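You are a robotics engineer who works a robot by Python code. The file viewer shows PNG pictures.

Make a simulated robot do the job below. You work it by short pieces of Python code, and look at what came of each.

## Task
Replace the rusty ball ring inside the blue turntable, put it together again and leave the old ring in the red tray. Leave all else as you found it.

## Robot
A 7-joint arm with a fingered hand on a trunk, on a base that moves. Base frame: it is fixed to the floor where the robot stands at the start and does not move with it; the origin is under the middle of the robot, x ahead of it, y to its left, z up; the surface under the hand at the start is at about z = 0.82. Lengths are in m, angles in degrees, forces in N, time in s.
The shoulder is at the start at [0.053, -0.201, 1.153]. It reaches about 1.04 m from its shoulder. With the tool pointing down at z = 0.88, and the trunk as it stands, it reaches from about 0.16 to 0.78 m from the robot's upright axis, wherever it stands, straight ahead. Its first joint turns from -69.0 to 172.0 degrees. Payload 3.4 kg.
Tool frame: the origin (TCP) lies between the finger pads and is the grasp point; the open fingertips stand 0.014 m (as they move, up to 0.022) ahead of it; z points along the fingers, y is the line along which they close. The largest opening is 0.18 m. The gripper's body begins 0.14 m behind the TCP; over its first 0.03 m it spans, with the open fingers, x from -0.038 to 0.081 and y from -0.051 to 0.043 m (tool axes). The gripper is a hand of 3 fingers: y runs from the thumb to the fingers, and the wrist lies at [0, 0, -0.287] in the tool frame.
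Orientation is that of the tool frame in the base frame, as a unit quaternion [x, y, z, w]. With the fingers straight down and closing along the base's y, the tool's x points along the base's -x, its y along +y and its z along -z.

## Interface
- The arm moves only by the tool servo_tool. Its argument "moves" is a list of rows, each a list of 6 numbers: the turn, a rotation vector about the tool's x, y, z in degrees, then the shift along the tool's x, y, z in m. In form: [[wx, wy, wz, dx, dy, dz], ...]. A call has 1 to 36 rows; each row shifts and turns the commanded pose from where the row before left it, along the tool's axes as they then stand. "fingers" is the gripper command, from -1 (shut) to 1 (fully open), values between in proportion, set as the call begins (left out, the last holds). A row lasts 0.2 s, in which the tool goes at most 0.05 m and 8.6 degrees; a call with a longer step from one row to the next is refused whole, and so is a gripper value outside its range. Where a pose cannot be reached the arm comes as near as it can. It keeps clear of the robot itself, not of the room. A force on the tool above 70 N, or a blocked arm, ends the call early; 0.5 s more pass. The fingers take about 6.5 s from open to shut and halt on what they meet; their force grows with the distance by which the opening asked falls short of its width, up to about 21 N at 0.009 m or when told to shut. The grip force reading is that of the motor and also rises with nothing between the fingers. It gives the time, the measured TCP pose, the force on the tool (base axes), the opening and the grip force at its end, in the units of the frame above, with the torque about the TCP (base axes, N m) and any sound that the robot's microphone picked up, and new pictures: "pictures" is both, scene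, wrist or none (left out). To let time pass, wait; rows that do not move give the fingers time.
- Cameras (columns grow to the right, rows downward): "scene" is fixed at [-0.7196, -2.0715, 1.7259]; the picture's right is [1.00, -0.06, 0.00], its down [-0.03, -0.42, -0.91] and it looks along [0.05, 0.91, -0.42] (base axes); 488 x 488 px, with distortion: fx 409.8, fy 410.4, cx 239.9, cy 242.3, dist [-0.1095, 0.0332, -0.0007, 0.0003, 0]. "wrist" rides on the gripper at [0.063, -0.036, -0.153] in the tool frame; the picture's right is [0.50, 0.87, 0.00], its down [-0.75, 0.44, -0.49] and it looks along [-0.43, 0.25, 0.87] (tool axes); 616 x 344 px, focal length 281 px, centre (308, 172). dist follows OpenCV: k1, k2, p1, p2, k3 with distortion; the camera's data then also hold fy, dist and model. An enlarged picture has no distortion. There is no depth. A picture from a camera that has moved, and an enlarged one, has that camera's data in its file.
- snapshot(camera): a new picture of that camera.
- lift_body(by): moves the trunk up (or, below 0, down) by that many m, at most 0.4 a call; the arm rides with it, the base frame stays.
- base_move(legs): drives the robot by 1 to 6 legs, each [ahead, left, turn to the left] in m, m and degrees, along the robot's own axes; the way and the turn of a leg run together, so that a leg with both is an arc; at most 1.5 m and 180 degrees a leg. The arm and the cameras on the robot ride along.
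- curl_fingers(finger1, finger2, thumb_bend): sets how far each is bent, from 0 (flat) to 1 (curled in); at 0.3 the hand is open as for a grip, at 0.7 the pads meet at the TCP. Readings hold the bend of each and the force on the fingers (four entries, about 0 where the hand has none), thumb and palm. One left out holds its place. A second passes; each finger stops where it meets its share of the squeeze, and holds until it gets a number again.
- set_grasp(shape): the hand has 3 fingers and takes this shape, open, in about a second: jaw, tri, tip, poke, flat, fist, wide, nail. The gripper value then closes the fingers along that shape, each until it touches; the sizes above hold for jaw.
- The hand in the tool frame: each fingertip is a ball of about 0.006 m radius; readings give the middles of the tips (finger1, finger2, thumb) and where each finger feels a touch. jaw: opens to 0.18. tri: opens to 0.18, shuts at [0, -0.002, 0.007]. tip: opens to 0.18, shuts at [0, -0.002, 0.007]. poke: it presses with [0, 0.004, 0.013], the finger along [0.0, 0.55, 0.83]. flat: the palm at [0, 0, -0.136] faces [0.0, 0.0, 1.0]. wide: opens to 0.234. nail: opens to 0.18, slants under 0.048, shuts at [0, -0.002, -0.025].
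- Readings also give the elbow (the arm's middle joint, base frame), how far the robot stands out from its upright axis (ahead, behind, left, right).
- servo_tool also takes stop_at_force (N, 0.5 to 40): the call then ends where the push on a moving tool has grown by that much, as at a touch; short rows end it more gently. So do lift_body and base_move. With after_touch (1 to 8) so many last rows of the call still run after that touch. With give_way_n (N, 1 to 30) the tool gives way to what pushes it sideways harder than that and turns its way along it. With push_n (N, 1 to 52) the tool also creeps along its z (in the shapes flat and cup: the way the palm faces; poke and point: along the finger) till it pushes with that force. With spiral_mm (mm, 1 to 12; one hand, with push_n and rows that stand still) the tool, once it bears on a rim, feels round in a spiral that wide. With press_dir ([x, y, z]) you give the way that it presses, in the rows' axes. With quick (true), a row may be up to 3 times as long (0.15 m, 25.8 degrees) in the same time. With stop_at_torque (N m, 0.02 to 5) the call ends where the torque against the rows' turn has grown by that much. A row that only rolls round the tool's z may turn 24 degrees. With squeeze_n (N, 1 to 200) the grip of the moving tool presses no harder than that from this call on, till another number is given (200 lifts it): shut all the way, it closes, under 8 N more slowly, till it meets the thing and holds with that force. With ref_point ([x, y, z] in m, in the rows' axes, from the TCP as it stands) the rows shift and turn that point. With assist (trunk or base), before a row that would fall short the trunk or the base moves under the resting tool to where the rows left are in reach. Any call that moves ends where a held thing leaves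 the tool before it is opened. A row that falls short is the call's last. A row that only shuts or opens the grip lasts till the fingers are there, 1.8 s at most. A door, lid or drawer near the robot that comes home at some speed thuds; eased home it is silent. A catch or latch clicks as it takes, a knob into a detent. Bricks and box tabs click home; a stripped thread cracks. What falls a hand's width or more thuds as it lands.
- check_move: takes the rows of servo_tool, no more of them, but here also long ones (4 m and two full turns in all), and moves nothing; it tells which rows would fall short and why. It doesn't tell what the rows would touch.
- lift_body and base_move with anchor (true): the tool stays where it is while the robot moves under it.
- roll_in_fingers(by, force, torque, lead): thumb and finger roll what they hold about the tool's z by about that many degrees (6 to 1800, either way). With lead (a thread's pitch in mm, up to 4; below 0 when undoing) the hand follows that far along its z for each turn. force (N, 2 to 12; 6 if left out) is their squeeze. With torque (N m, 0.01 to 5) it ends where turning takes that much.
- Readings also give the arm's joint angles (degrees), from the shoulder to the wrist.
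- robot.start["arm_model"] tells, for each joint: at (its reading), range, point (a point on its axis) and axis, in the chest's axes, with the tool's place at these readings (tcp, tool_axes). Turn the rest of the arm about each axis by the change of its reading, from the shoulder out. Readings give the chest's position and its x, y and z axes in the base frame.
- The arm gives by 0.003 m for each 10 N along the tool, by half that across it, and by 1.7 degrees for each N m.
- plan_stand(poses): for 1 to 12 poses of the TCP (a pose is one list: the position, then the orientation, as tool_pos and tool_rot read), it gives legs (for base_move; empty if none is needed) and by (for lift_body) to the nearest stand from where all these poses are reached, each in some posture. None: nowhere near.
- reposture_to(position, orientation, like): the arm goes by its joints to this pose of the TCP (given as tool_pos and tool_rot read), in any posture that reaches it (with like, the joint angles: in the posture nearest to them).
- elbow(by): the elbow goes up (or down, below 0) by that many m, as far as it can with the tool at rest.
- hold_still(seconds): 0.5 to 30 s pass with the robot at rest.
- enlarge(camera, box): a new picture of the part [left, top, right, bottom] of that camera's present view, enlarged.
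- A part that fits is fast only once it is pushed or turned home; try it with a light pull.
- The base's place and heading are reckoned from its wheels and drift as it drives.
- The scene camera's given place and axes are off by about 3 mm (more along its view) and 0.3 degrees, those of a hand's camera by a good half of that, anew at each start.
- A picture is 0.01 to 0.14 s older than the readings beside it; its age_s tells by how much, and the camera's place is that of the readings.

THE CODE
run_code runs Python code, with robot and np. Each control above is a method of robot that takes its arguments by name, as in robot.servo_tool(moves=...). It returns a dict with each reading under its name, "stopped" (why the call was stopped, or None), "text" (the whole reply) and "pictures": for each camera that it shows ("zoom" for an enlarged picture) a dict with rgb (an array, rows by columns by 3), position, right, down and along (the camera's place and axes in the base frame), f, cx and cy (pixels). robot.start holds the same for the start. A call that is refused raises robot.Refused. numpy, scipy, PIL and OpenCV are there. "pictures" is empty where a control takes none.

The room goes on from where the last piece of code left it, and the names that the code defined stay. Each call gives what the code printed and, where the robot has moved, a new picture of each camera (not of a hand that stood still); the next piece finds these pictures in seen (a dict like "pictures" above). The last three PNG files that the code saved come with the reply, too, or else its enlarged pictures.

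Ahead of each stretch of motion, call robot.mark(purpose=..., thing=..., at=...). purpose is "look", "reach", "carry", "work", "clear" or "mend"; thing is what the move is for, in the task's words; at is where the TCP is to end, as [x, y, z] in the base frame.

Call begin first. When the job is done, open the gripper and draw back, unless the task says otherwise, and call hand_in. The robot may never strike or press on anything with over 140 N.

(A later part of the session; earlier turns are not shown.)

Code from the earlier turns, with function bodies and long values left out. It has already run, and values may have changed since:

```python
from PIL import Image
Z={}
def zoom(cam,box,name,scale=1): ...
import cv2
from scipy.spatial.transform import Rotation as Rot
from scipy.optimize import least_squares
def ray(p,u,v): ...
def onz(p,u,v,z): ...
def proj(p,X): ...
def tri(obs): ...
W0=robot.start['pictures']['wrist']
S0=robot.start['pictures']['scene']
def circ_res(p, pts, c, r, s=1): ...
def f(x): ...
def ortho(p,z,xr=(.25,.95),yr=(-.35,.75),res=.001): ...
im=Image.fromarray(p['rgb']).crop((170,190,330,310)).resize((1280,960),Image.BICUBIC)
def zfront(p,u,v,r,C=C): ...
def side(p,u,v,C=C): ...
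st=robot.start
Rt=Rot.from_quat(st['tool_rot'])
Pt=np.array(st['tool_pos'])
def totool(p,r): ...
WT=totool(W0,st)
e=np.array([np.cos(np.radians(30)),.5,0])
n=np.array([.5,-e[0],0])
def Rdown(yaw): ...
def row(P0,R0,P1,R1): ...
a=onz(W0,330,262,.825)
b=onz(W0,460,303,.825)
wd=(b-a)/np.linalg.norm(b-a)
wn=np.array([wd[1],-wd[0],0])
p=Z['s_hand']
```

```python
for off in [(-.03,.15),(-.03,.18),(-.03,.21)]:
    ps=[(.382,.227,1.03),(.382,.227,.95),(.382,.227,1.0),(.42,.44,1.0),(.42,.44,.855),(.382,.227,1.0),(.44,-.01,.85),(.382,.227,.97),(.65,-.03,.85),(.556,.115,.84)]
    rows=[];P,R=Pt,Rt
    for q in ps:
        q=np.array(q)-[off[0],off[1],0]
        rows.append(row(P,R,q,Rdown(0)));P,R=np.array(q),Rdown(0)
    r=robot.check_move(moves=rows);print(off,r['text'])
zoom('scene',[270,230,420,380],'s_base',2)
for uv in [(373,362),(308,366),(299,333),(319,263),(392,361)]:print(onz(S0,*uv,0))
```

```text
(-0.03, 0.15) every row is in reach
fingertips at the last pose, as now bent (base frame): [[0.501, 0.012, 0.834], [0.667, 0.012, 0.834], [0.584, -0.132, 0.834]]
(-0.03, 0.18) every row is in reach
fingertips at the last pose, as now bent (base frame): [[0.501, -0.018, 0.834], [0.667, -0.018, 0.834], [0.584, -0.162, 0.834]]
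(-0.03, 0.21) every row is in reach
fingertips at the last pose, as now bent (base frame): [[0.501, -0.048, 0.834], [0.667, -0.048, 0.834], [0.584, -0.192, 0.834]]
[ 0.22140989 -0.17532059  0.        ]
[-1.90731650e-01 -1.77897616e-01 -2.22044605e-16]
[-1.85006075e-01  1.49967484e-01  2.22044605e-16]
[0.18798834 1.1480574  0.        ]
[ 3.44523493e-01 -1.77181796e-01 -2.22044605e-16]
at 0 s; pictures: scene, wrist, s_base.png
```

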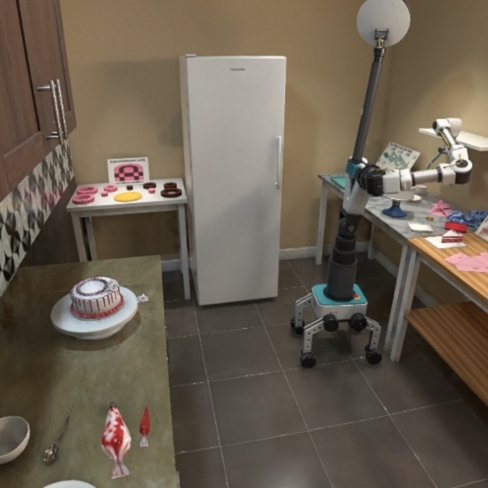

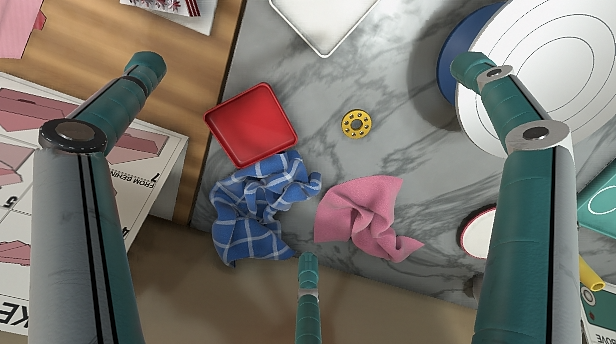

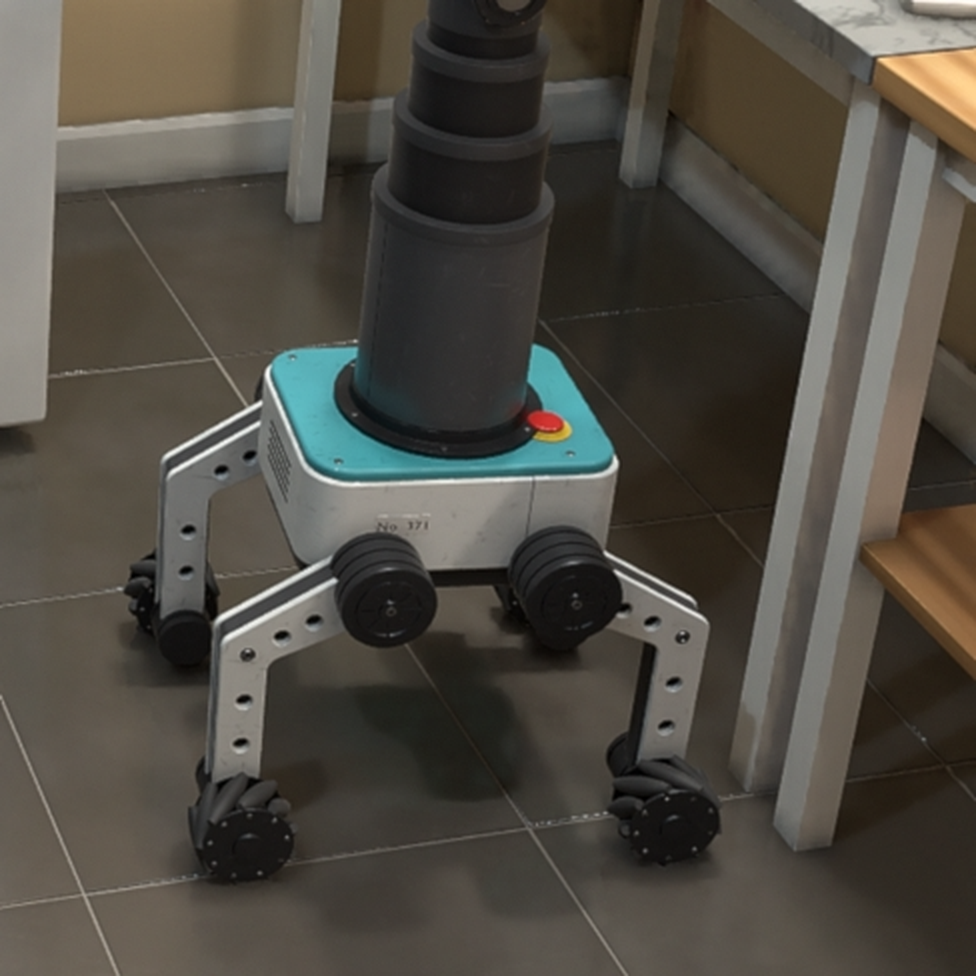

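```python
def show(r,keys=('stopped','time','tool_pos','tool_rot','wrist_force','wrist_torque','gripper_width','grip_force','finger forces','fingertips','joint angles')):
    for k in keys:
        print(k,r.get(k))
    for l in r['text'].split('\n'):
        if any(w in l for w in('sound','touch','heard','short')):print('>>',l)
robot.mark(purpose='reach',thing='blue turntable plate',at=[.49,.187,1.109])
r=robot.base_move(legs=[[-.035,.18,0]]);print(r['text']);last=r
```

```text
time: 2.1
tool_pos: [0.4903, 0.1848, 1.1086]
tool_rot: [0.001, 1.0, 0.001, -0.001]
wrist_force: [0.1, 0.1, -0.8]
wrist_torque: [-0.04, 0.0, 0.01]
gripper_width: 0.1799
grip_force: 0.0
shape: jaw
bend: [0.3, 0.3, 0.3]
finger forces: [0.1, 0.0, 0.0, 0.0, 0.1, 0.0]
fingertips: [[0.0832, 0.0469, 0.0065], [-0.0831, 0.0475, 0.0076], [0.0002, -0.0961, 0.0066]]
joint angles: [107.5, 20.1, -65.0, 102.3, 107.9, -115.2, -1.5]
elbow: [0.3781, -0.1264, 1.2375]
trunk travel left (down, up): [-0.261, 0.281]
robot x, y, heading: [-0.0389, 0.1809, 0.0]
stands out: [0.616, 0.277, 0.27, 0.382]
chest position: [0.0027, 0.1763, 1.1552]
chest axes: [[0.9934, -0.0019, -0.1144], [0.0022, 1.0, 0.0023], [0.1144, -0.0025, 0.9934]]
at 2 s; pictures: scene, wrist
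```

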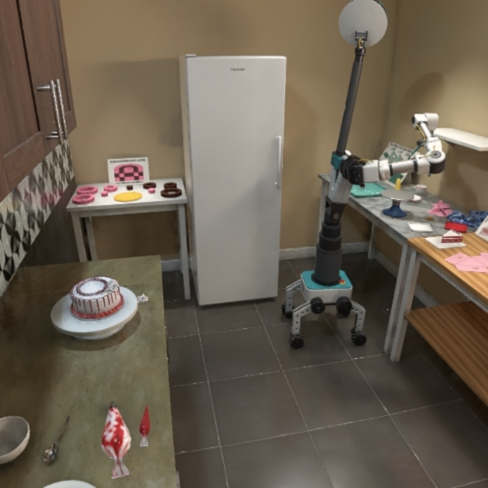

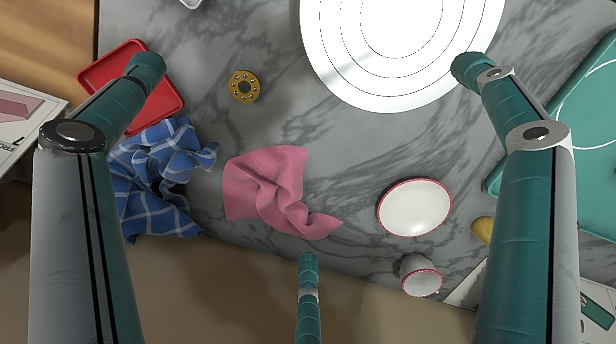

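```python
W1=seen['wrist']
from scipy.ndimage import map_coordinates, gaussian_filter
def edgepts(p,c,r,dr=.004,n=120,pol=0,chan=None,ang=None,minstep=8):
    im=p['rgb'].astype(float)
    g=im.mean(2) if chan is None else im@np.array(chan,float)
    g=gaussian_filter(g,.6)
    out=[]
    for t in np.linspace(0,2*np.pi,n,endpoint=False):
        if ang is not None and not ang(np.degrees(t)):continue
        rs=np.linspace(r-dr,r+dr,81)
        P=proj(p,np.c_[c[0]+rs*np.cos(t),c[1]+rs*np.sin(t),np.full(81,c[2])])
        if P.min()<2 or P[:,0].max()>g.shape[1]-3 or P[:,1].max()>g.shape[0]-3:continue
        v=map_coordinates(g,[P[:,1]-.5,P[:,0]-.5],order=3,prefilter=False)
        if pol=='line':
            s=np.median(v)-v
        else:
            s=np.gradient(v)/np.linalg.norm(P[1]-P[0]);s=np.abs(s) if pol==0 else s*pol
        i=np.argmax(s)
        if s[i]>minstep and 2<i<78:out.append(P[i])
    return np.array(out)
def fitz(p,pts,z):
    X=np.array([onz(p,u,v,z)[:2] for u,v in pts])
    A=np.c_[2*X,np.ones(len(X))];s=np.linalg.lstsq(A,(X**2).sum(1),rcond=None)[0]
    s=least_squares(lambda x:np.linalg.norm(X-x[:2],axis=1)-x[2],[s[0],s[1],np.sqrt(s[2]+s[0]**2+s[1]**2)],loss='cauchy',f_scale=.0003)
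    return s.x,np.median(np.abs(s.fun)),len(X)
np.set_printoptions(precision=4,suppress=True)
pl1=edgepts(W1,(.382,.226,.95),.098,.008,pol=-1,ang=lambda a:a<80 or a>250)
pl0=edgepts(W0,(.382,.226,.95),.098,.008,pol=-1,ang=lambda a:a<20 or a>200)
for z in(.94,.945,.95,.955):print(z,fitz(W1,pl1,z),fitz(W0,pl0,z))
zoom('wrist',[205,65,285,110],'w_ring1',1.5)
for z in(.83,.835,.84):
    for nm in('w_ring','w_ring1'):
        e=edgepts(Z[nm],(.556,.114,.835),.0235,.005,pol=-1,chan=(1,0,-1),minstep=3)
        print(z,nm,fitz(Z[nm],e,z))
Image.fromarray(ortho(W1,.825)).save('o1.png')
zoom('scene',[350,160,430,240],'s_l2',2)
```

```text
0.94 (array([0.3796, 0.2302, 0.1012]), np.float64(7.031873236339192e-05), 48) (array([0.3788, 0.2353, 0.1011]), np.float64(0.00014033635619288554), 38)
0.945 (array([0.3803, 0.229 , 0.0997]), np.float64(6.93715316207183e-05), 48) (array([0.3801, 0.2312, 0.0996]), np.float64(0.00013880225643154998), 38)
0.95 (array([0.381 , 0.2277, 0.0981]), np.float64(6.842205649887356e-05), 48) (array([0.3814, 0.2271, 0.098 ]), np.float64(0.0001372684293687032), 38)
0.955 (array([0.3818, 0.2264, 0.0965]), np.float64(6.747019178094532e-05), 48) (array([0.3827, 0.2229, 0.0964]), np.float64(0.00013580836949421415), 38)
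0.83 w_ring (array([0.5573, 0.1165, 0.0237]), np.float64(6.870973162203912e-05), 120)
0.83 w_ring1 (array([0.557 , 0.1148, 0.0239]), np.float64(6.553446663235679e-05), 120)
0.835 w_ring (array([0.5562, 0.1148, 0.0235]), np.float64(6.800480444658398e-05), 120)
0.835 w_ring1 (array([0.5555, 0.1152, 0.0236]), np.float64(6.5249075837992e-05), 120)
0.84 w_ring (array([0.5551, 0.1131, 0.0232]), np.float64(6.729801161411107e-05), 120)
0.84 w_ring1 (array([0.5539, 0.1156, 0.0233]), np.float64(6.49622247254518e-05), 120)
at 2 s; pictures: w_ring1.png, o1.png, s_l2.png
```

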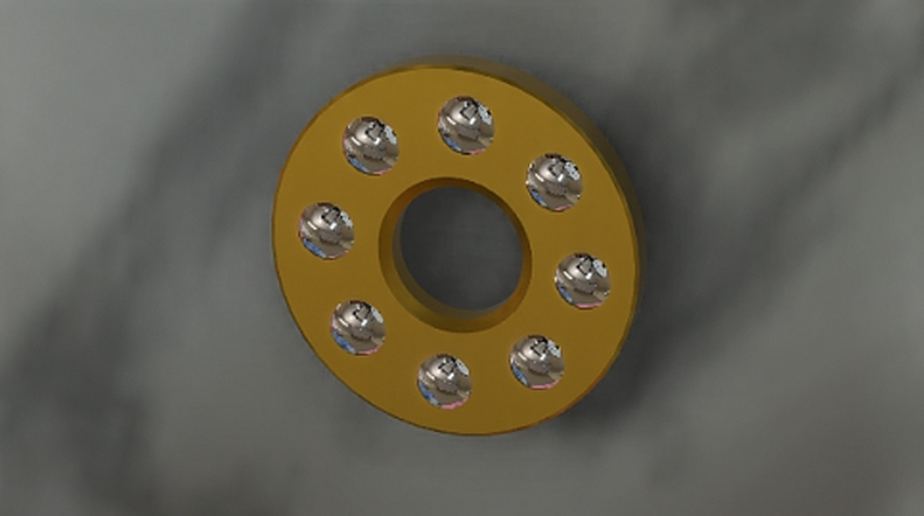

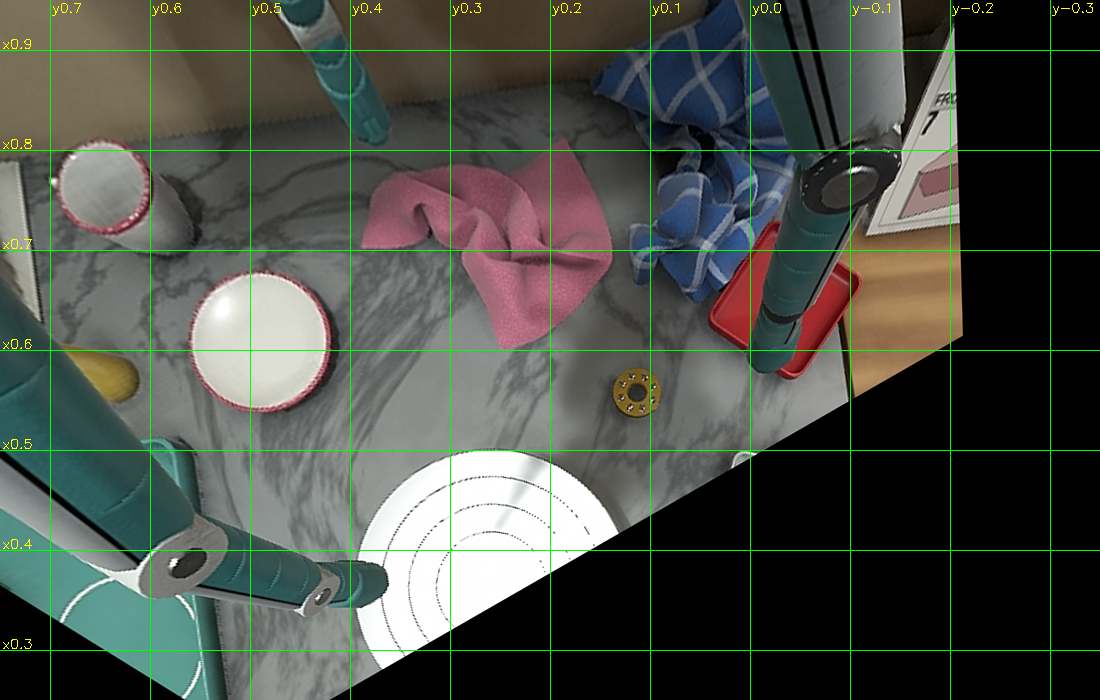

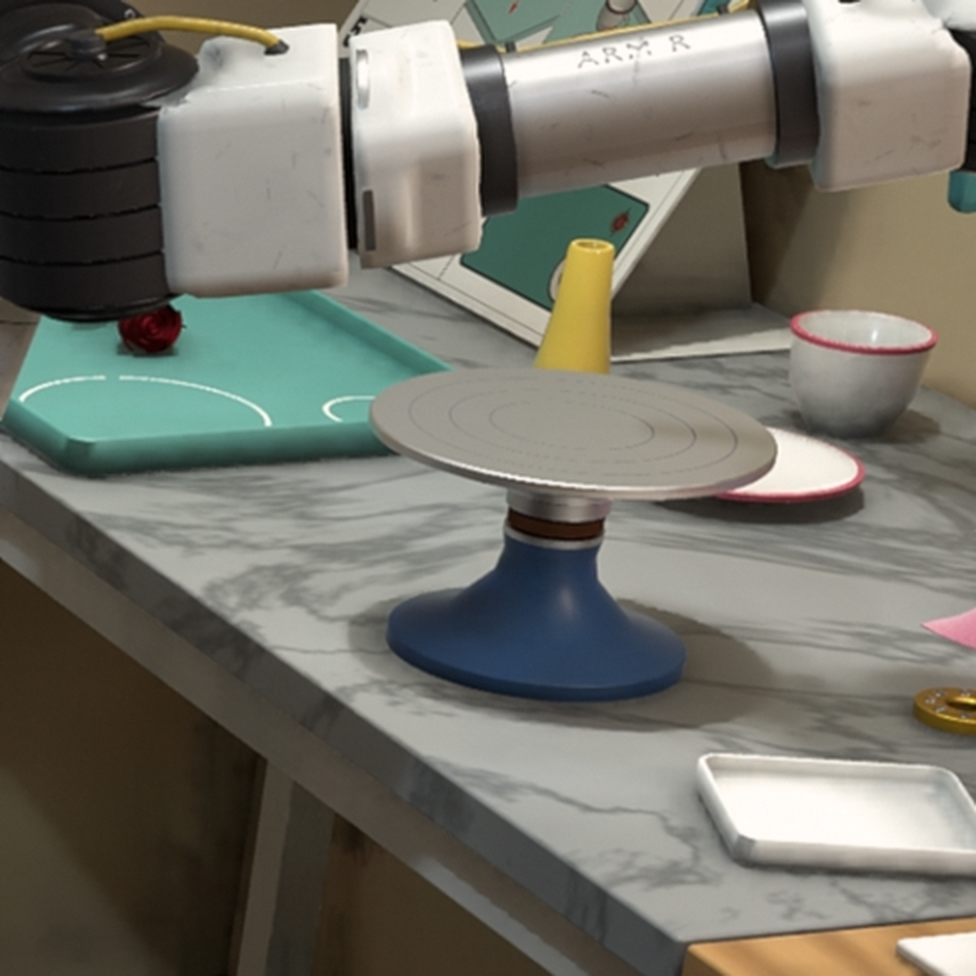

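```python
from scipy.spatial.transform import Slerp
RD=Rot.from_quat([0,1,0,0])
def blend(pts,rad):
    pts=[np.array(p,float) for p in pts];out=[pts[0]]
    for i in range(1,len(pts)-1):
        a,b,c=pts[i-1],pts[i],pts[i+1]
        rr=rad[i-1] if hasattr(rad,'__len__') else rad
        la,lc=np.linalg.norm(a-b),np.linalg.norm(c-b)
        p0=b+(a-b)/la*min(rr,la*(1 if i==1 else .5));p2=b+(c-b)/lc*min(rr,lc*(1 if i==len(pts)-2 else .5))
        for t in np.linspace(0,1,15):out.append((1-t)**2*p0+2*t*(1-t)*b+t*t*p2)
    out.append(pts[-1]);return np.array(out)
def plan(wps,R1=None,vmax=.035,acc=.012,rad=.03,start=None,nmin=1):
    P0,R0=start if start else (np.array(last['tool_pos']),Rot.from_quat(last['tool_rot']))
    if R1 is None:R1=R0
    Q=blend([P0]+list(wps),rad);s=np.r_[0,np.cumsum(np.linalg.norm(np.diff(Q,axis=0),axis=1))];L=s[-1]
    n=max(1,nmin)
    while True:
        v=np.array([min(vmax,acc*(i+.6),acc*(n-i-.4)) for i in range(n)])
        if v.sum()>=L and np.degrees((R0.inv()*R1).magnitude())*v.max()/v.sum()<8:break
        n+=1
    u=np.cumsum(v)/v.sum();u[-1]=1
    sl=Slerp([0,1],Rot.concatenate([R0,R1]));rows=[];P,R=P0,R0
    for t in u:
        Pn=np.array([np.interp(t*L,s,Q[:,k]) for k in range(3)]);Rn=sl(min(t,1))
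        rows.append([float(x) for x in row(P,R,Pn,Rn)]);P,R=Pn,Rn
    return rows
LOG=[]
def servo(rows,**k):
    global last
    last=robot.servo_tool(moves=rows,**k);LOG.append(last);return last
def tips(r=None):
    r=r or last
    return np.array(r['tool_pos'])+Rot.from_quat(r['tool_rot']).apply(r['fingertips'])
robot.mark(purpose='reach',thing='blue turntable plate',at=[.381,.228,.975])
last=robot.set_grasp(shape='wide');show(last)
r=servo(plan([(.381,.228,1.02),(.381,.228,.975)],RD,rad=.04),fingers=1);show(r);print(tips())
```

```text
stopped None
time 3.0
tool_pos [0.4895, 0.1844, 1.1092]
tool_rot [0.001, 1.0, 0.001, -0.001]
wrist_force [-0.6, -0.2, 0.8]
wrist_torque [0.0, 0.0, 0.0]
gripper_width 0.2338
grip_force 0.0
finger forces [0.0, 0.0, 0.0, 0.1, 0.0, 0.1]
fingertips [[0.1067, 0.062, -0.0105], [-0.1067, 0.0619, -0.0098], [-0.0003, -0.1237, -0.0088]]
joint angles [107.5, 20.1, -65.0, 102.4, 107.9, -115.2, -1.5]
stopped None
time 5.9
tool_pos [0.3791, 0.2287, 0.9747]
tool_rot [0.001, 1.0, 0.001, -0.001]
wrist_force [0.7, 0.1, -0.3]
wrist_torque [-0.03, 0.01, 0.01]
gripper_width 0.2337
grip_force 0.0
finger forces [0.0, 0.0, 0.0, 0.1, 0.0, 0.1]
fingertips [[0.1067, 0.062, -0.0105], [-0.1067, 0.0619, -0.0098], [-0.0003, -0.1237, -0.0088]]
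joint angles [111.4, 21.8, -84.5, 126.0, 107.7, -90.7, 14.9]
[[0.2725 0.2909 0.9855]
 [0.4859 0.2904 0.9844]
 [0.3792 0.105  0.9833]]
at 6 s; pictures: scene, wrist
```

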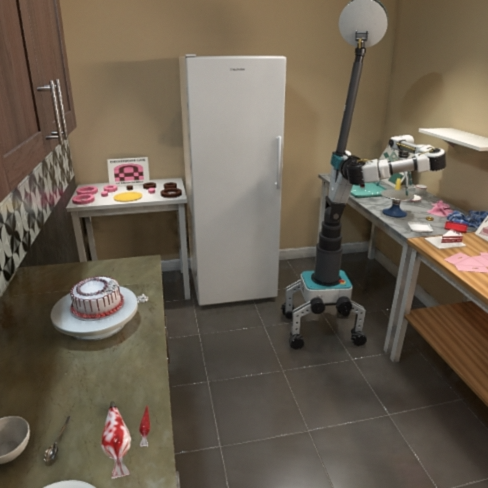

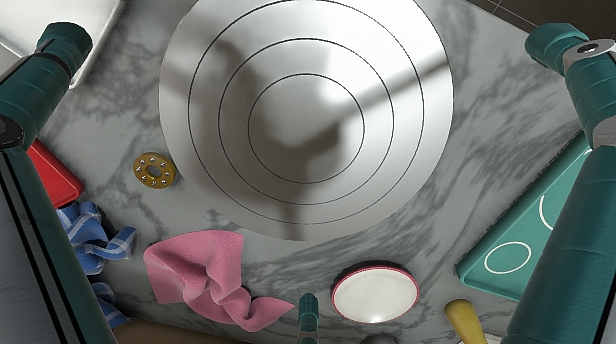

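```python
W2=seen['wrist'];r2=last
print({k:v for k,v in totool(W2,last).items() if k!='rgb'})
for rr in(.04,.06,.079):
    e2=edgepts(W2,(.381,.228,.95),rr,.006,pol='line',minstep=10)
    e1=edgepts(W1,(.381,.228,.95),rr,.006,pol='line',minstep=10)
    for z in(.946,.949,.952):print(rr,z,fitz(W2,e2,z),fitz(W1,e1,z))
e2=edgepts(W2,(.381,.228,.95),.098,.005,minstep=5)
for z in(.946,.949,.952):print(z,fitz(W2,e2,z))
def over(p,pts,name,scale=2,circs=()):
    im=cv2.resize(p['rgb'],None,fx=scale,fy=scale,interpolation=cv2.INTER_CUBIC)
    if len(pts):
        for u,v in proj(p,np.array(pts))*scale:cv2.circle(im,(int(u),int(v)),3,(255,0,0),-1)
    for c,r in circs:
        t=np.linspace(0,2*np.pi,90)
        for u,v in proj(p,np.c_[c[0]+r*np.cos(t),c[1]+r*np.sin(t),np.full_like(t,c[2])])*scale:cv2.circle(im,(int(u),int(v)),1,(0,255,0),-1)
    Image.fromarray(im).save(name+'.png')
p=zoom('scene',[370,170,425,225],'s1');over(p,tips(),'s1',2,[((.381,.228,.949),.098)])
over(W2,tips(),'w2',2)
```

```text
{'position': array([ 0.0626, -0.0348, -0.154 ]), 'right': array([ 0.4991,  0.8665, -0.0013]), 'down': array([-0.7545,  0.4339, -0.4926]), 'along': array([-0.4263,  0.2468,  0.8702]), 'f': 280.8, 'cx': 308.0, 'cy': 172.0, 'age_s': 0.053}
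0.04 0.946 (array([0.3804, 0.2296, 0.04  ]), np.float64(4.614945285386085e-05), 118) (array([0.3809, 0.2291, 0.0399]), np.float64(8.587015747999263e-05), 62)
0.04 0.949 (array([0.3793, 0.229 , 0.0394]), np.float64(4.541096633445263e-05), 118) (array([0.3814, 0.2283, 0.0395]), np.float64(8.515295195973133e-05), 62)
0.04 0.952 (array([0.3783, 0.2284, 0.0387]), np.float64(4.4672028600055425e-05), 118) (array([0.3818, 0.2276, 0.0391]), np.float64(8.443311215207763e-05), 62)
0.06 0.946 (array([0.3804, 0.2297, 0.0601]), np.float64(4.6842573168608126e-05), 119) (array([0.3808, 0.229 , 0.06  ]), np.float64(6.452671917413222e-05), 59)
0.06 0.949 (array([0.3793, 0.2291, 0.0591]), np.float64(4.609241819505949e-05), 119) (array([0.3812, 0.2282, 0.0594]), np.float64(6.399771216056976e-05), 59)
0.06 0.952 (array([0.3783, 0.2285, 0.0581]), np.float64(4.5341681544699974e-05), 119) (array([0.3816, 0.2275, 0.0589]), np.float64(6.346702831674933e-05), 59)
0.079 0.946 (array([0.3804, 0.2297, 0.0801]), np.float64(6.324535884739274e-05), 102) (array([0.3809, 0.229 , 0.0799]), np.float64(6.558206677359513e-05), 53)
0.079 0.949 (array([0.3794, 0.2291, 0.0787]), np.float64(6.221178538837885e-05), 102) (array([0.3813, 0.2282, 0.0792]), np.float64(6.497118104316357e-05), 53)
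0.079 0.952 (array([0.3783, 0.2285, 0.0774]), np.float64(6.117781087478652e-05), 102) (array([0.3818, 0.2275, 0.0784]), np.float64(6.435976559880652e-05), 53)
0.946 (array([0.3804, 0.2296, 0.0991]), np.float64(0.0001148994836310327), 86)
0.949 (array([0.3793, 0.229 , 0.0975]), np.float64(0.00011269857383501558), 86)
0.952 (array([0.3783, 0.2284, 0.0959]), np.float64(0.00011099830877987771), 86)
at 6 s; pictures: s1.png, w2.png
```

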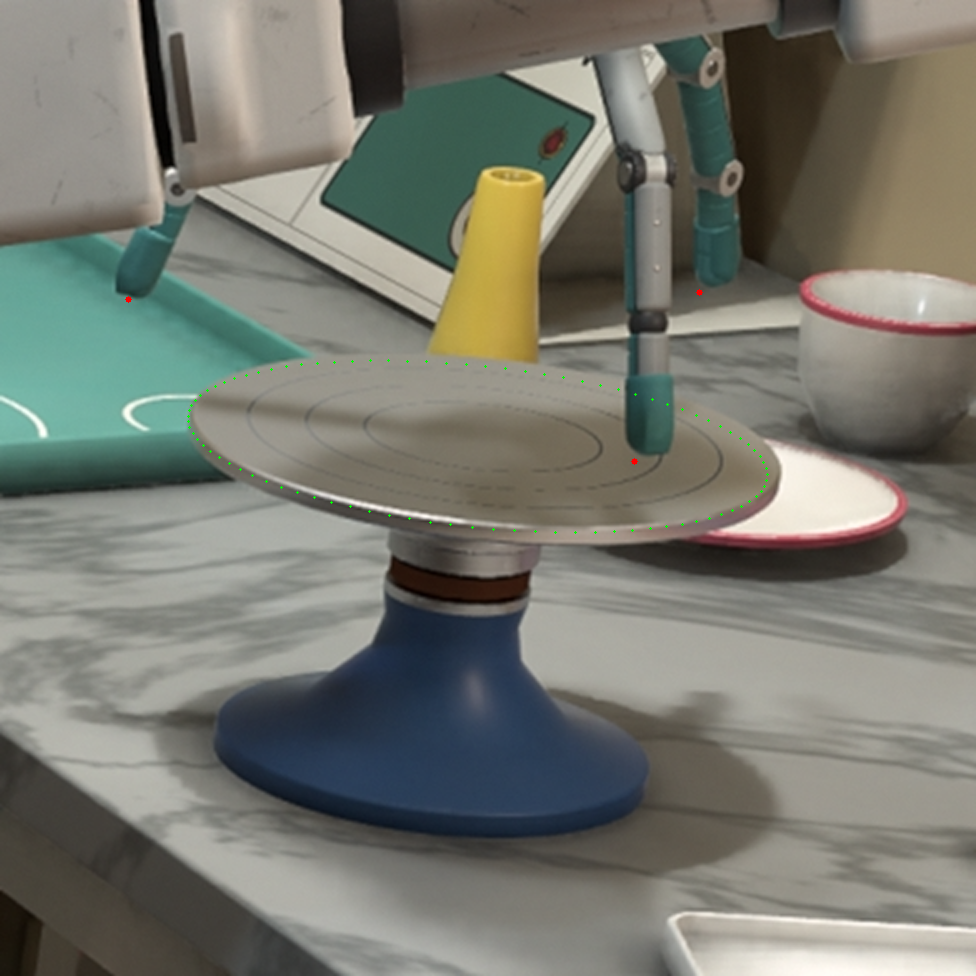

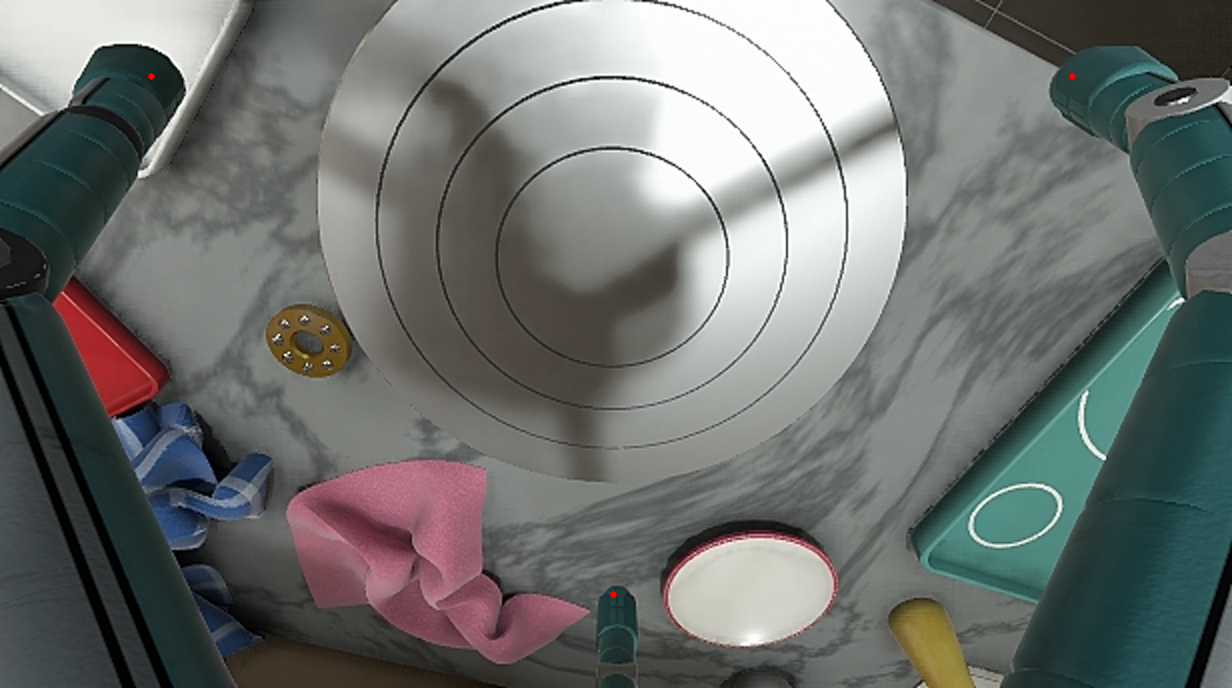

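```python
CAM=np.array([.063,-.036,-.153])
def camtcp(p,r=None):
    r=r or last
    return p['position']-Rot.from_quat(r['tool_rot']).apply(CAM)
def rel(wps,**k):
    P0=np.array(last['tool_pos']);R0=Rot.from_quat(last['tool_rot'])
    return plan([P0+np.array(w) for w in wps],None,start=(P0,R0),**k)
STILL=[0.]*6
robot.mark(purpose='reach',thing='blue turntable plate',at=[.380,.229,.940])
r=servo(rel([(.0008,-.0003,-.035)],acc=.008),fingers=.83);show(r)
r=servo([STILL]*3,fingers=.5);print(r['text'])
p=zoom('scene',[370,170,425,225],'s1');over(p,tips(),'s1',2)
```

```text
stopped None
time 7.2
tool_pos [0.3788, 0.2284, 0.9409]
tool_rot [0.001, 1.0, 0.001, -0.001]
wrist_force [-0.4, -0.1, -0.1]
wrist_torque [-0.01, 0.02, -0.01]
gripper_width 0.2142
grip_force 0.1
finger forces [0.1, 0.0, 0.1, 0.0, 0.0, 0.1]
fingertips [[0.0977, 0.0574, -0.0041], [-0.0983, 0.0574, -0.0038], [0.0002, -0.1134, -0.0033]]
joint angles [108.7, 22.0, -88.1, 127.7, 103.0, -88.2, 15.6]
time: 8.5
tool_pos: [0.3803, 0.2272, 0.9432]
tool_rot: [0.001, 1.0, -0.001, -0.001]
wrist_force: [-1.4, -1.5, 5.0]
mean force: [-0.21, -0.5, 2.29]
wrist_torque: [-0.1, -0.05, 0.01]
gripper_width: 0.1986
grip_force: 21.4
shape: wide
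bend: [0.26, 0.25, 0.32]
finger forces: [20.1, 20.6, 0.0, 0.1, 22.7, 0.0]
fingertips: [[0.0879, 0.0519, 0.0022], [-0.0897, 0.0531, 0.0035], [0.0004, -0.1035, 0.0022]]
touch: [[0.0847, 0.0497, -0.0019], [-0.0872, 0.051, -0.0023], [-0.0004, -0.099, -0.0022]]
joint angles: [108.9, 22.0, -88.0, 127.6, 103.2, -88.4, 15.6]
elbow: [0.3794, -0.1391, 1.2331]
joints allow a turn about the tool's z of: [160.0, -190.0]
trunk travel left (down, up): [-0.261, 0.281]
robot x, y, heading: [-0.0352, 0.1828, -0.1]
stands out: [0.514, 0.278, 0.27, 0.383]
chest position: [0.0015, 0.1754, 1.1554]
chest axes: [[0.9936, -0.002, -0.1134], [0.0024, 1.0, 0.0028], [0.1134, -0.003, 0.9935]]
at 9 s; pictures: scene, wrist, s1.png
```

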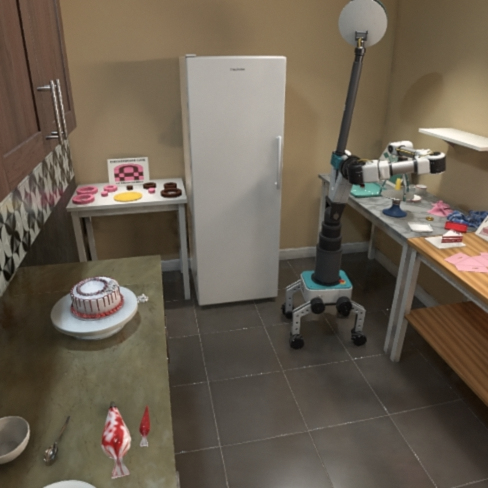

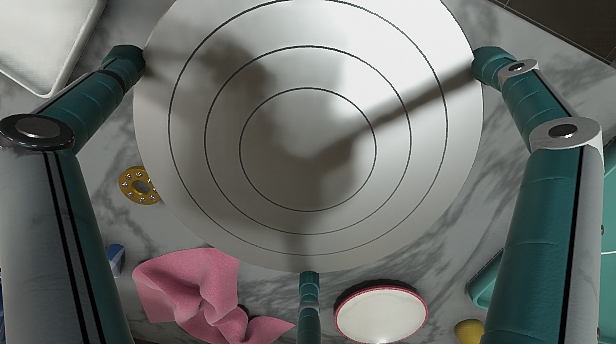

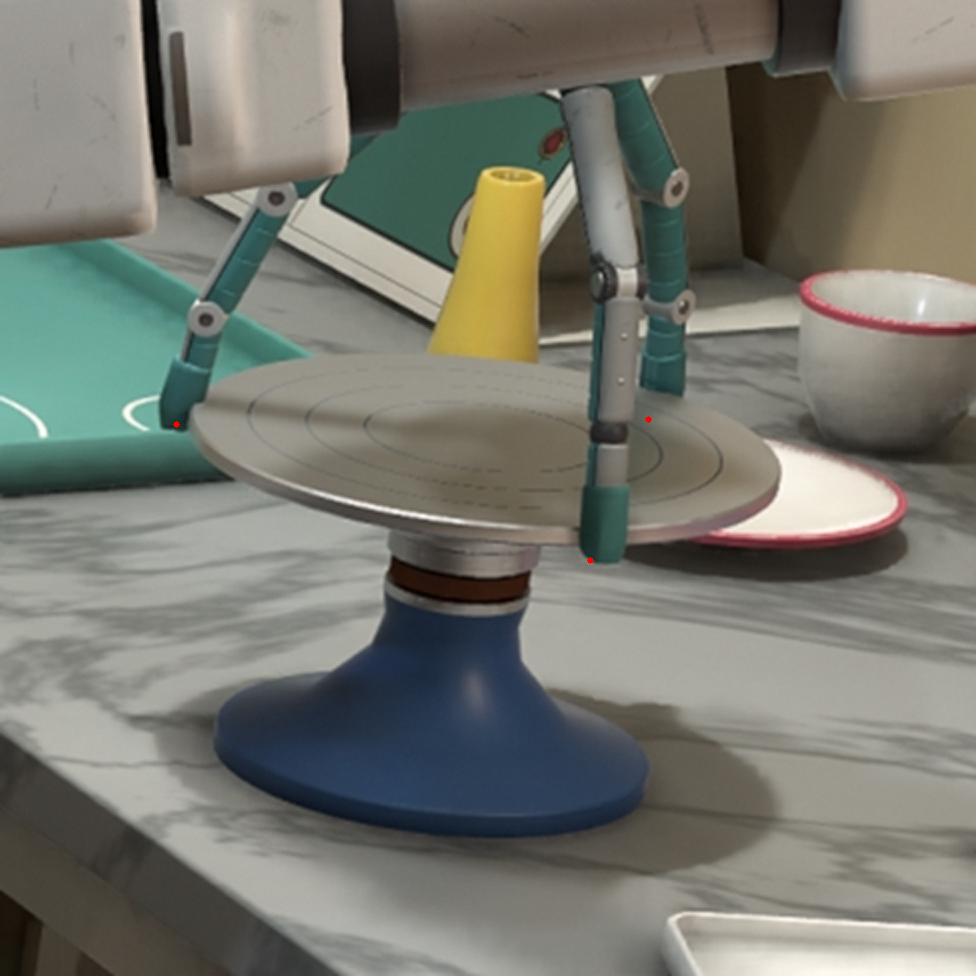

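```python
W3=seen['wrist'];r3=last
def platefit(p,c0):
    c0=np.array(c0,float)
    for it in range(2):
        E=[(rr,edgepts(p,c0,rr,.007 if it==0 else .004,pol='line',minstep=10)) for rr in(.04,.06,.08)]
        D=[(rr,np.array([ray(p,u,v)[1] for u,v in e])) for rr,e in E if len(e)]
        def f(x):
            n=np.array([x[3],x[4],1]);o=p['position'];out=[]
            for rr,d in D:
                X=o+d*((x[:3]-o)@n/(d@n))[:,None];out.append(np.linalg.norm(X-x[:3],axis=1)-rr)
            return np.concatenate(out)
        s=least_squares(f,np.r_[c0,0,0],loss='cauchy',f_scale=.0005);c0=s.x[:3]
    return s.x[:3],np.degrees(s.x[3:]),np.median(np.abs(s.fun))
print(platefit(W2,(.38,.229,.946)));pf3=platefit(W3,(.38,.229,.946));print(pf3,camtcp(W3),pf3[0]-W3['position'])
robot.mark(purpose='carry',thing='blue turntable plate',at=[.380,.229,.990])
r=servo(rel([(0,0,.048)],vmax=.006,acc=.002)+[STILL]*2);print(r['text'])
p=zoom('scene',[370,170,425,225],'s1',2)
```

```text
(array([0.3804, 0.2295, 0.9461]), array([ 0.0153, -0.2577]), np.float64(3.570647405001792e-05))
(array([0.3812, 0.2282, 0.9471]), array([-0.0465, -0.1513]), np.float64(3.519834411082334e-05)) [0.3797 0.2273 0.943 ] [ 0.0643  0.0365 -0.1491]
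time: 10.2
tool_pos: [0.3794, 0.2285, 0.9724]
tool_rot: [0.001, 1.0, 0.0, 0.001]
wrist_force: [-1.2, -0.1, -0.2]
wrist_torque: [-0.03, 0.01, -0.02]
gripper_width: 0.1748
grip_force: 0.1
shape: wide
bend: [0.31, 0.31, 0.32]
finger forces: [0.0, 0.1, 0.0, 0.0, 0.0, 0.0]
fingertips: [[0.0818, 0.0484, 0.0067], [-0.0819, 0.047, 0.0065], [-0.0005, -0.094, 0.0072]]
joint angles: [111.1, 21.9, -85.0, 126.3, 107.0, -90.4, 14.9]
elbow: [0.3717, -0.136, 1.2503]
joints allow a turn about the tool's z of: [200.0, -190.0]
trunk travel left (down, up): [-0.261, 0.281]
robot x, y, heading: [-0.0352, 0.1825, -0.1]
stands out: [0.506, 0.278, 0.27, 0.384]
chest position: [0.0018, 0.1755, 1.1554]
chest axes: [[0.9935, -0.0021, -0.1136], [0.0024, 1.0, 0.0024], [0.1136, -0.0027, 0.9935]]
stopped in row 7: the held thing left the tool; the commanded pose is now the measured one
at 10 s; pictures: scene, wrist, s1.png
```

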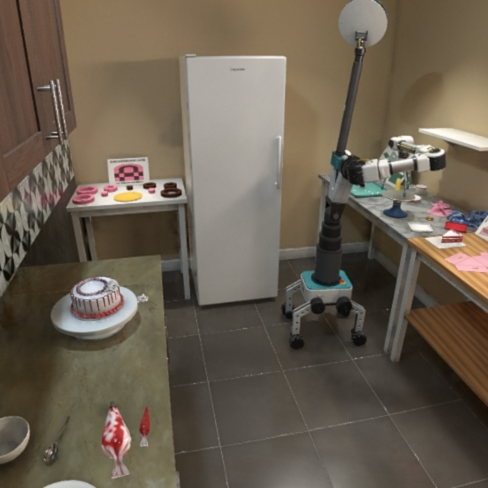

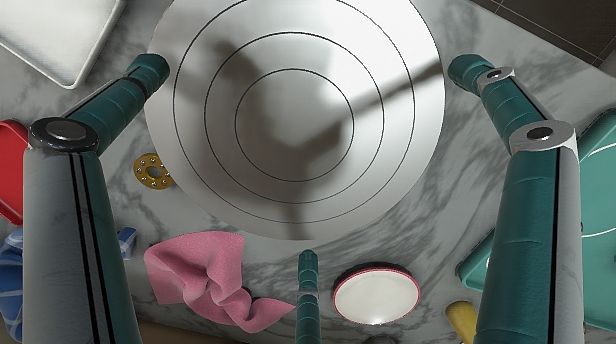

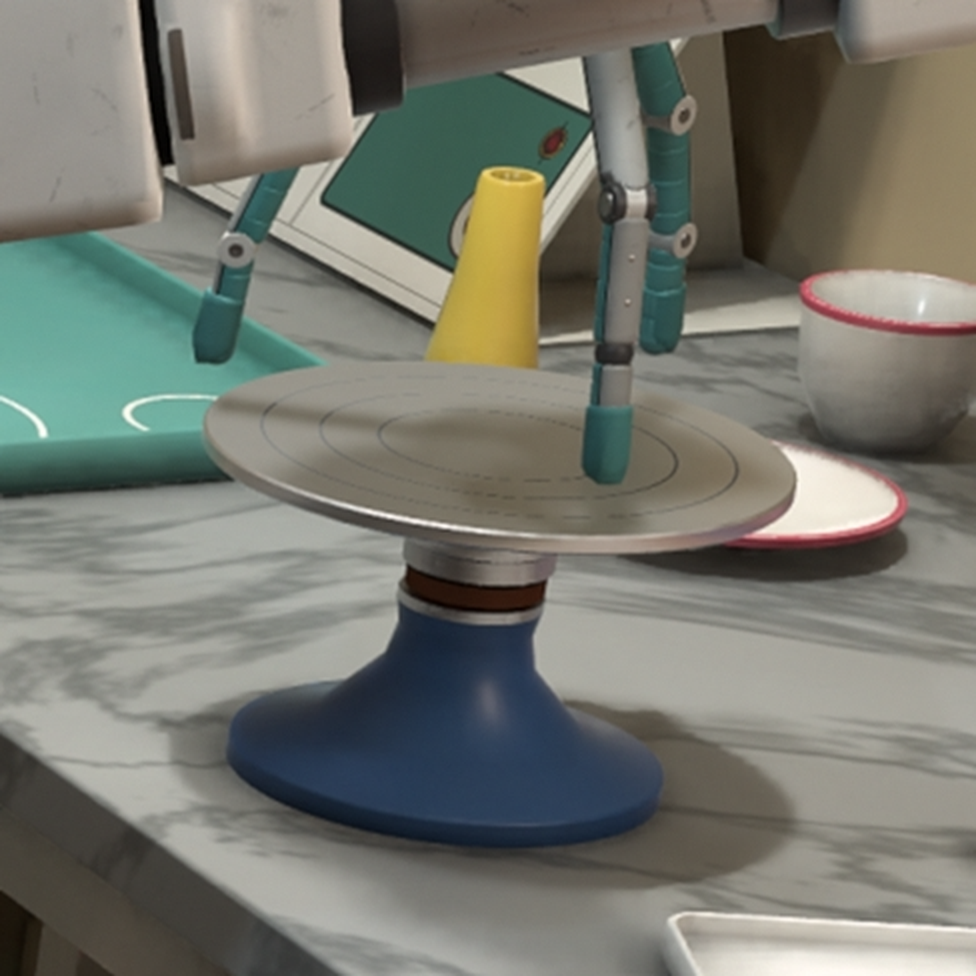

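```python
W4=seen['wrist'];r4=last
pf4=platefit(W4,(.382,.221,.946));print(pf4,camtcp(W4))
uv=proj(S0,tips()[0])[0]
p=zoom('scene',[uv[0]-8,uv[1]-8,uv[0]+8,uv[1]+8],'s2')
Image.fromarray(p['rgb']).crop((164,100,364,300)).resize((1000,1000),Image.BICUBIC).save('s2.png')
zoom('wrist',[430,35,530,105],'w5',2)
zoom('wrist',[260,240,360,310],'w6',2)
```

```text
(array([0.3824, 0.2183, 0.9474]), array([-0.0305, -0.134 ]), np.float64(3.9065898224176915e-05)) [0.3805 0.2272 0.9739]
at 10 s; pictures: s2.png, w5.png, w6.png
```

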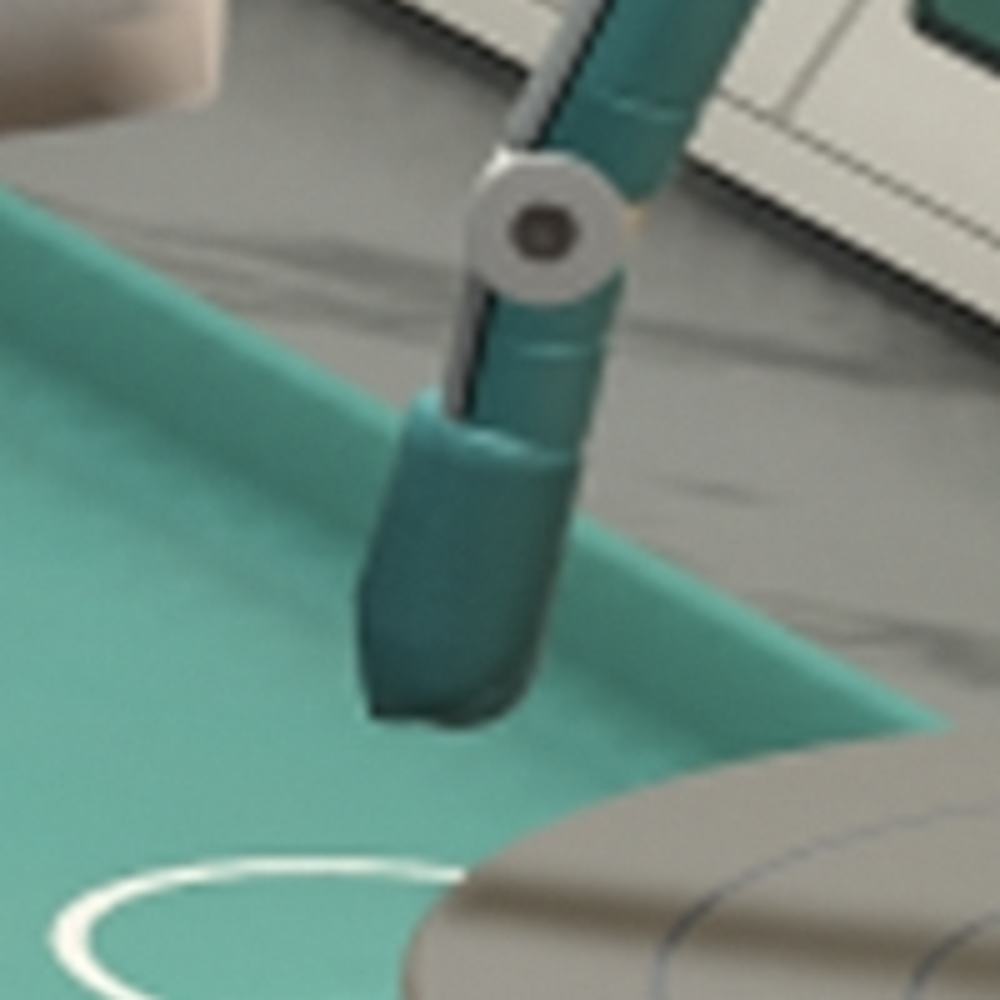

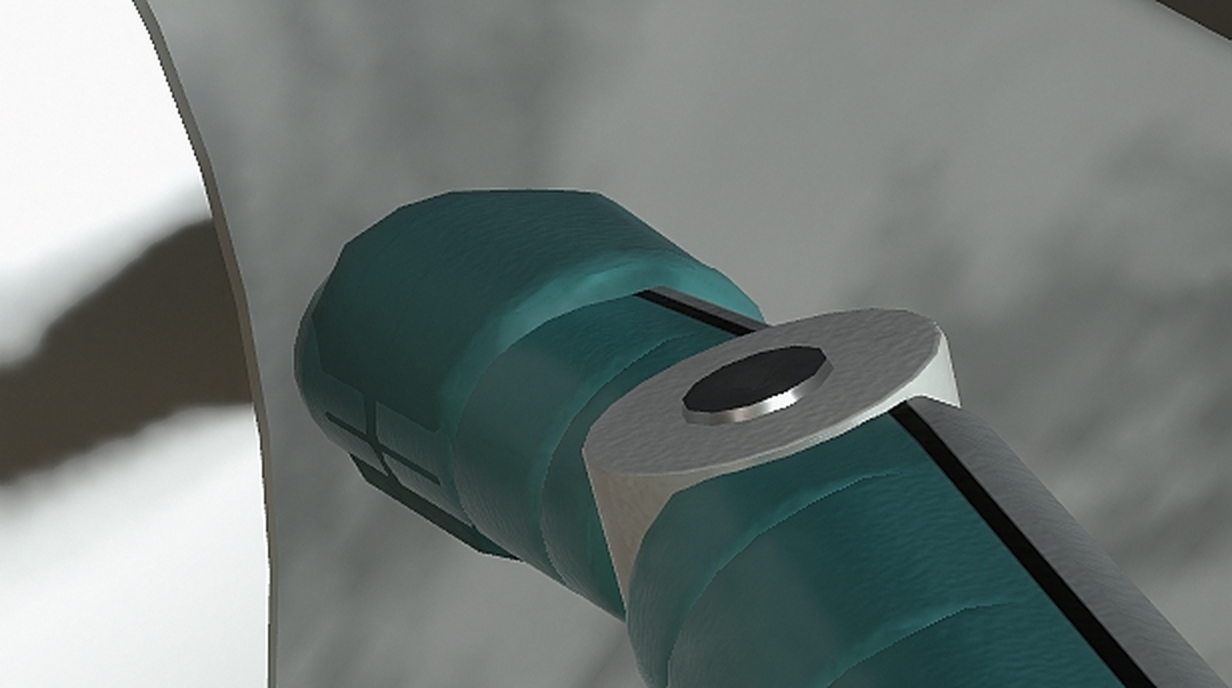

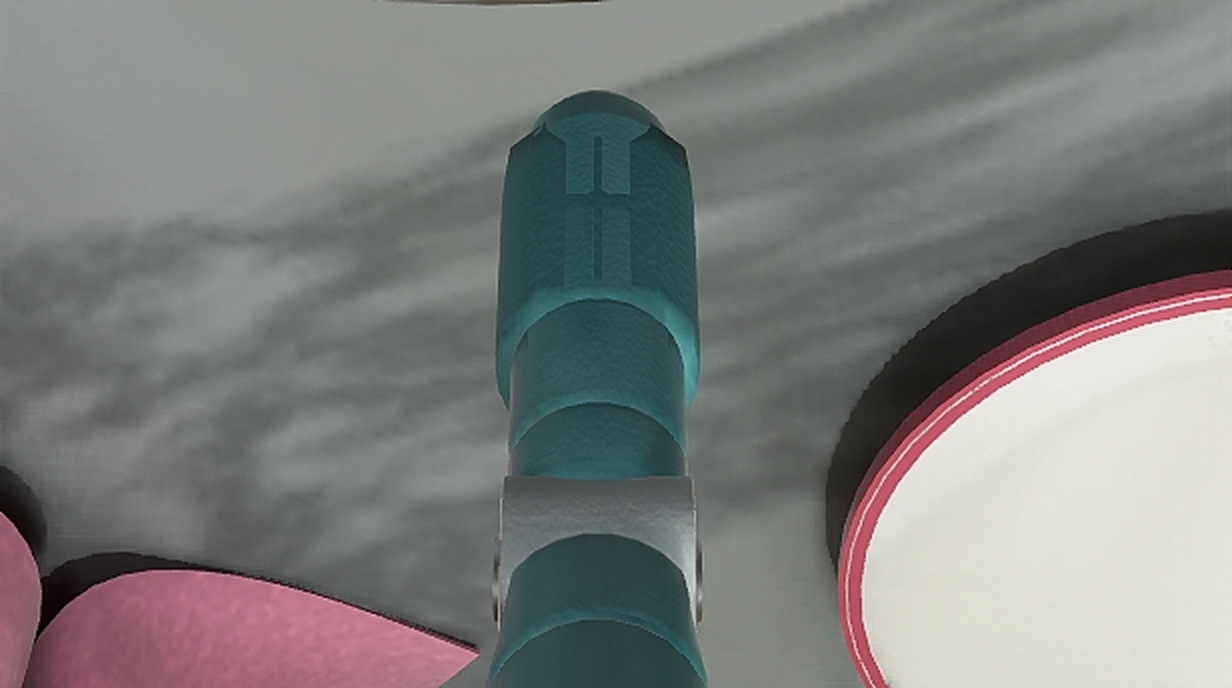

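```python
robot.mark(purpose='mend',thing='blue turntable plate',at=[.382,.218,.933])
r=servo(rel([(.0014,-.0098,-.004)],nmin=5),fingers=.85);show(r,('tool_pos','gripper_width'))
r=servo(rel([(0,0,-.036)],acc=.008));show(r)
r=servo([STILL]*4,fingers=.55,pictures='wrist');print(r['text'])
print(platefit(r['pictures']['wrist'],(.382,.218,.947)),camtcp(r['pictures']['wrist']))
r=servo(rel([(0,0,.005)],vmax=.002,acc=.002)+[STILL]*2,pictures='wrist');print(r['text'])
print(platefit(r['pictures']['wrist'],(.382,.218,.947)),camtcp(r['pictures']['wrist']))
p=zoom('scene',[370,170,425,225],'s1',2)
```

```text
tool_pos [0.3814, 0.2195, 0.9695]
gripper_width 0.2178
stopped None
time 14.2
tool_pos [0.3817, 0.2189, 0.9322]
tool_rot [0.001, 1.0, 0.0, 0.001]
wrist_force [-0.2, -0.7, 0.2]
wrist_torque [0.02, -0.01, -0.03]
gripper_width 0.2178
grip_force 0.0
finger forces [0.1, 0.0, 0.0, 0.0, 0.0, 0.0]
fingertips [[0.0986, 0.0578, -0.0051], [-0.0993, 0.0567, -0.0051], [0.0002, -0.1148, -0.005]]
joint angles [107.5, 23.5, -88.3, 128.9, 101.7, -88.6, 15.2]
time: 15.7
tool_pos: [0.3808, 0.2178, 0.9333]
tool_rot: [0.0, 1.0, -0.001, 0.002]
wrist_force: [-0.1, -3.0, 2.7]
mean force: [0.09, -1.27, 1.65]
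wrist_torque: [-0.07, -0.11, -0.05]
gripper_width: 0.2051
grip_force: 20.8
shape: wide
bend: [0.25, 0.25, 0.33]
finger forces: [19.1, 20.8, 0.1, 0.0, 23.6, 0.1]
fingertips: [[0.0897, 0.0521, 0.0021], [-0.0906, 0.0521, 0.0019], [0.0003, -0.1052, 0.001]]
touch: [[0.0866, 0.0497, -0.01], [-0.087, 0.0499, -0.0104], [-0.0003, -0.0987, -0.0095]]
joint angles: [107.7, 23.4, -88.3, 128.8, 101.7, -88.7, 15.3]
elbow: [0.3739, -0.1474, 1.2276]
joints allow a turn about the tool's z of: [160.0, -190.0]
trunk travel left (down, up): [-0.261, 0.281]
robot x, y, heading: [-0.0352, 0.1828, -0.1]
stands out: [0.516, 0.277, 0.27, 0.393]
chest position: [0.0027, 0.175, 1.1548]
chest axes: [[0.9935, -0.002, -0.1135], [0.0024, 1.0, 0.0031], [0.1135, -0.0034, 0.9935]]
(array([0.3822, 0.2189, 0.946 ]), array([ 0.1253, -0.0645]), np.float64(2.7141568998748783e-05)) [0.3814 0.2176 0.9339]
time: 17.0
tool_pos: [0.3802, 0.2182, 0.936]
tool_rot: [-0.001, 1.0, -0.003, -0.001]
wrist_force: [-1.3, -2.2, -3.9]
mean force: [-0.96, -1.34, -4.44]
wrist_torque: [-0.1, -0.02, -0.04]
gripper_width: 0.205
grip_force: 20.1
shape: wide
bend: [0.26, 0.25, 0.33]
finger forces: [19.4, 20.8, 0.0, 0.0, 21.8, 0.1]
fingertips: [[0.0887, 0.0513, 0.0025], [-0.0906, 0.0521, 0.0019], [0.0007, -0.1044, 0.0011]]
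touch: [[0.0857, 0.0485, -0.0083], [-0.0868, 0.0496, -0.008], [0.0, -0.0997, -0.0043]]
joint angles: [107.9, 23.3, -88.0, 128.7, 102.2, -89.0, 15.2]
elbow: [0.3763, -0.1442, 1.2271]
joints allow a turn about the tool's z of: [160.0, -190.0]
trunk travel left (down, up): [-0.261, 0.281]
robot x, y, heading: [-0.0352, 0.1828, -0.1]
stands out: [0.516, 0.277, 0.27, 0.392]
chest position: [0.003, 0.1754, 1.1544]
chest axes: [[0.9935, -0.002, -0.1141], [0.0024, 1.0, 0.003], [0.1141, -0.0033, 0.9935]]
(array([0.382 , 0.2181, 0.9467]), array([ 0.1547, -1.5333]), np.float64(3.205507050241946e-05)) [0.3805 0.217  0.9362]
at 17 s; pictures: scene, wrist, s1.png
```

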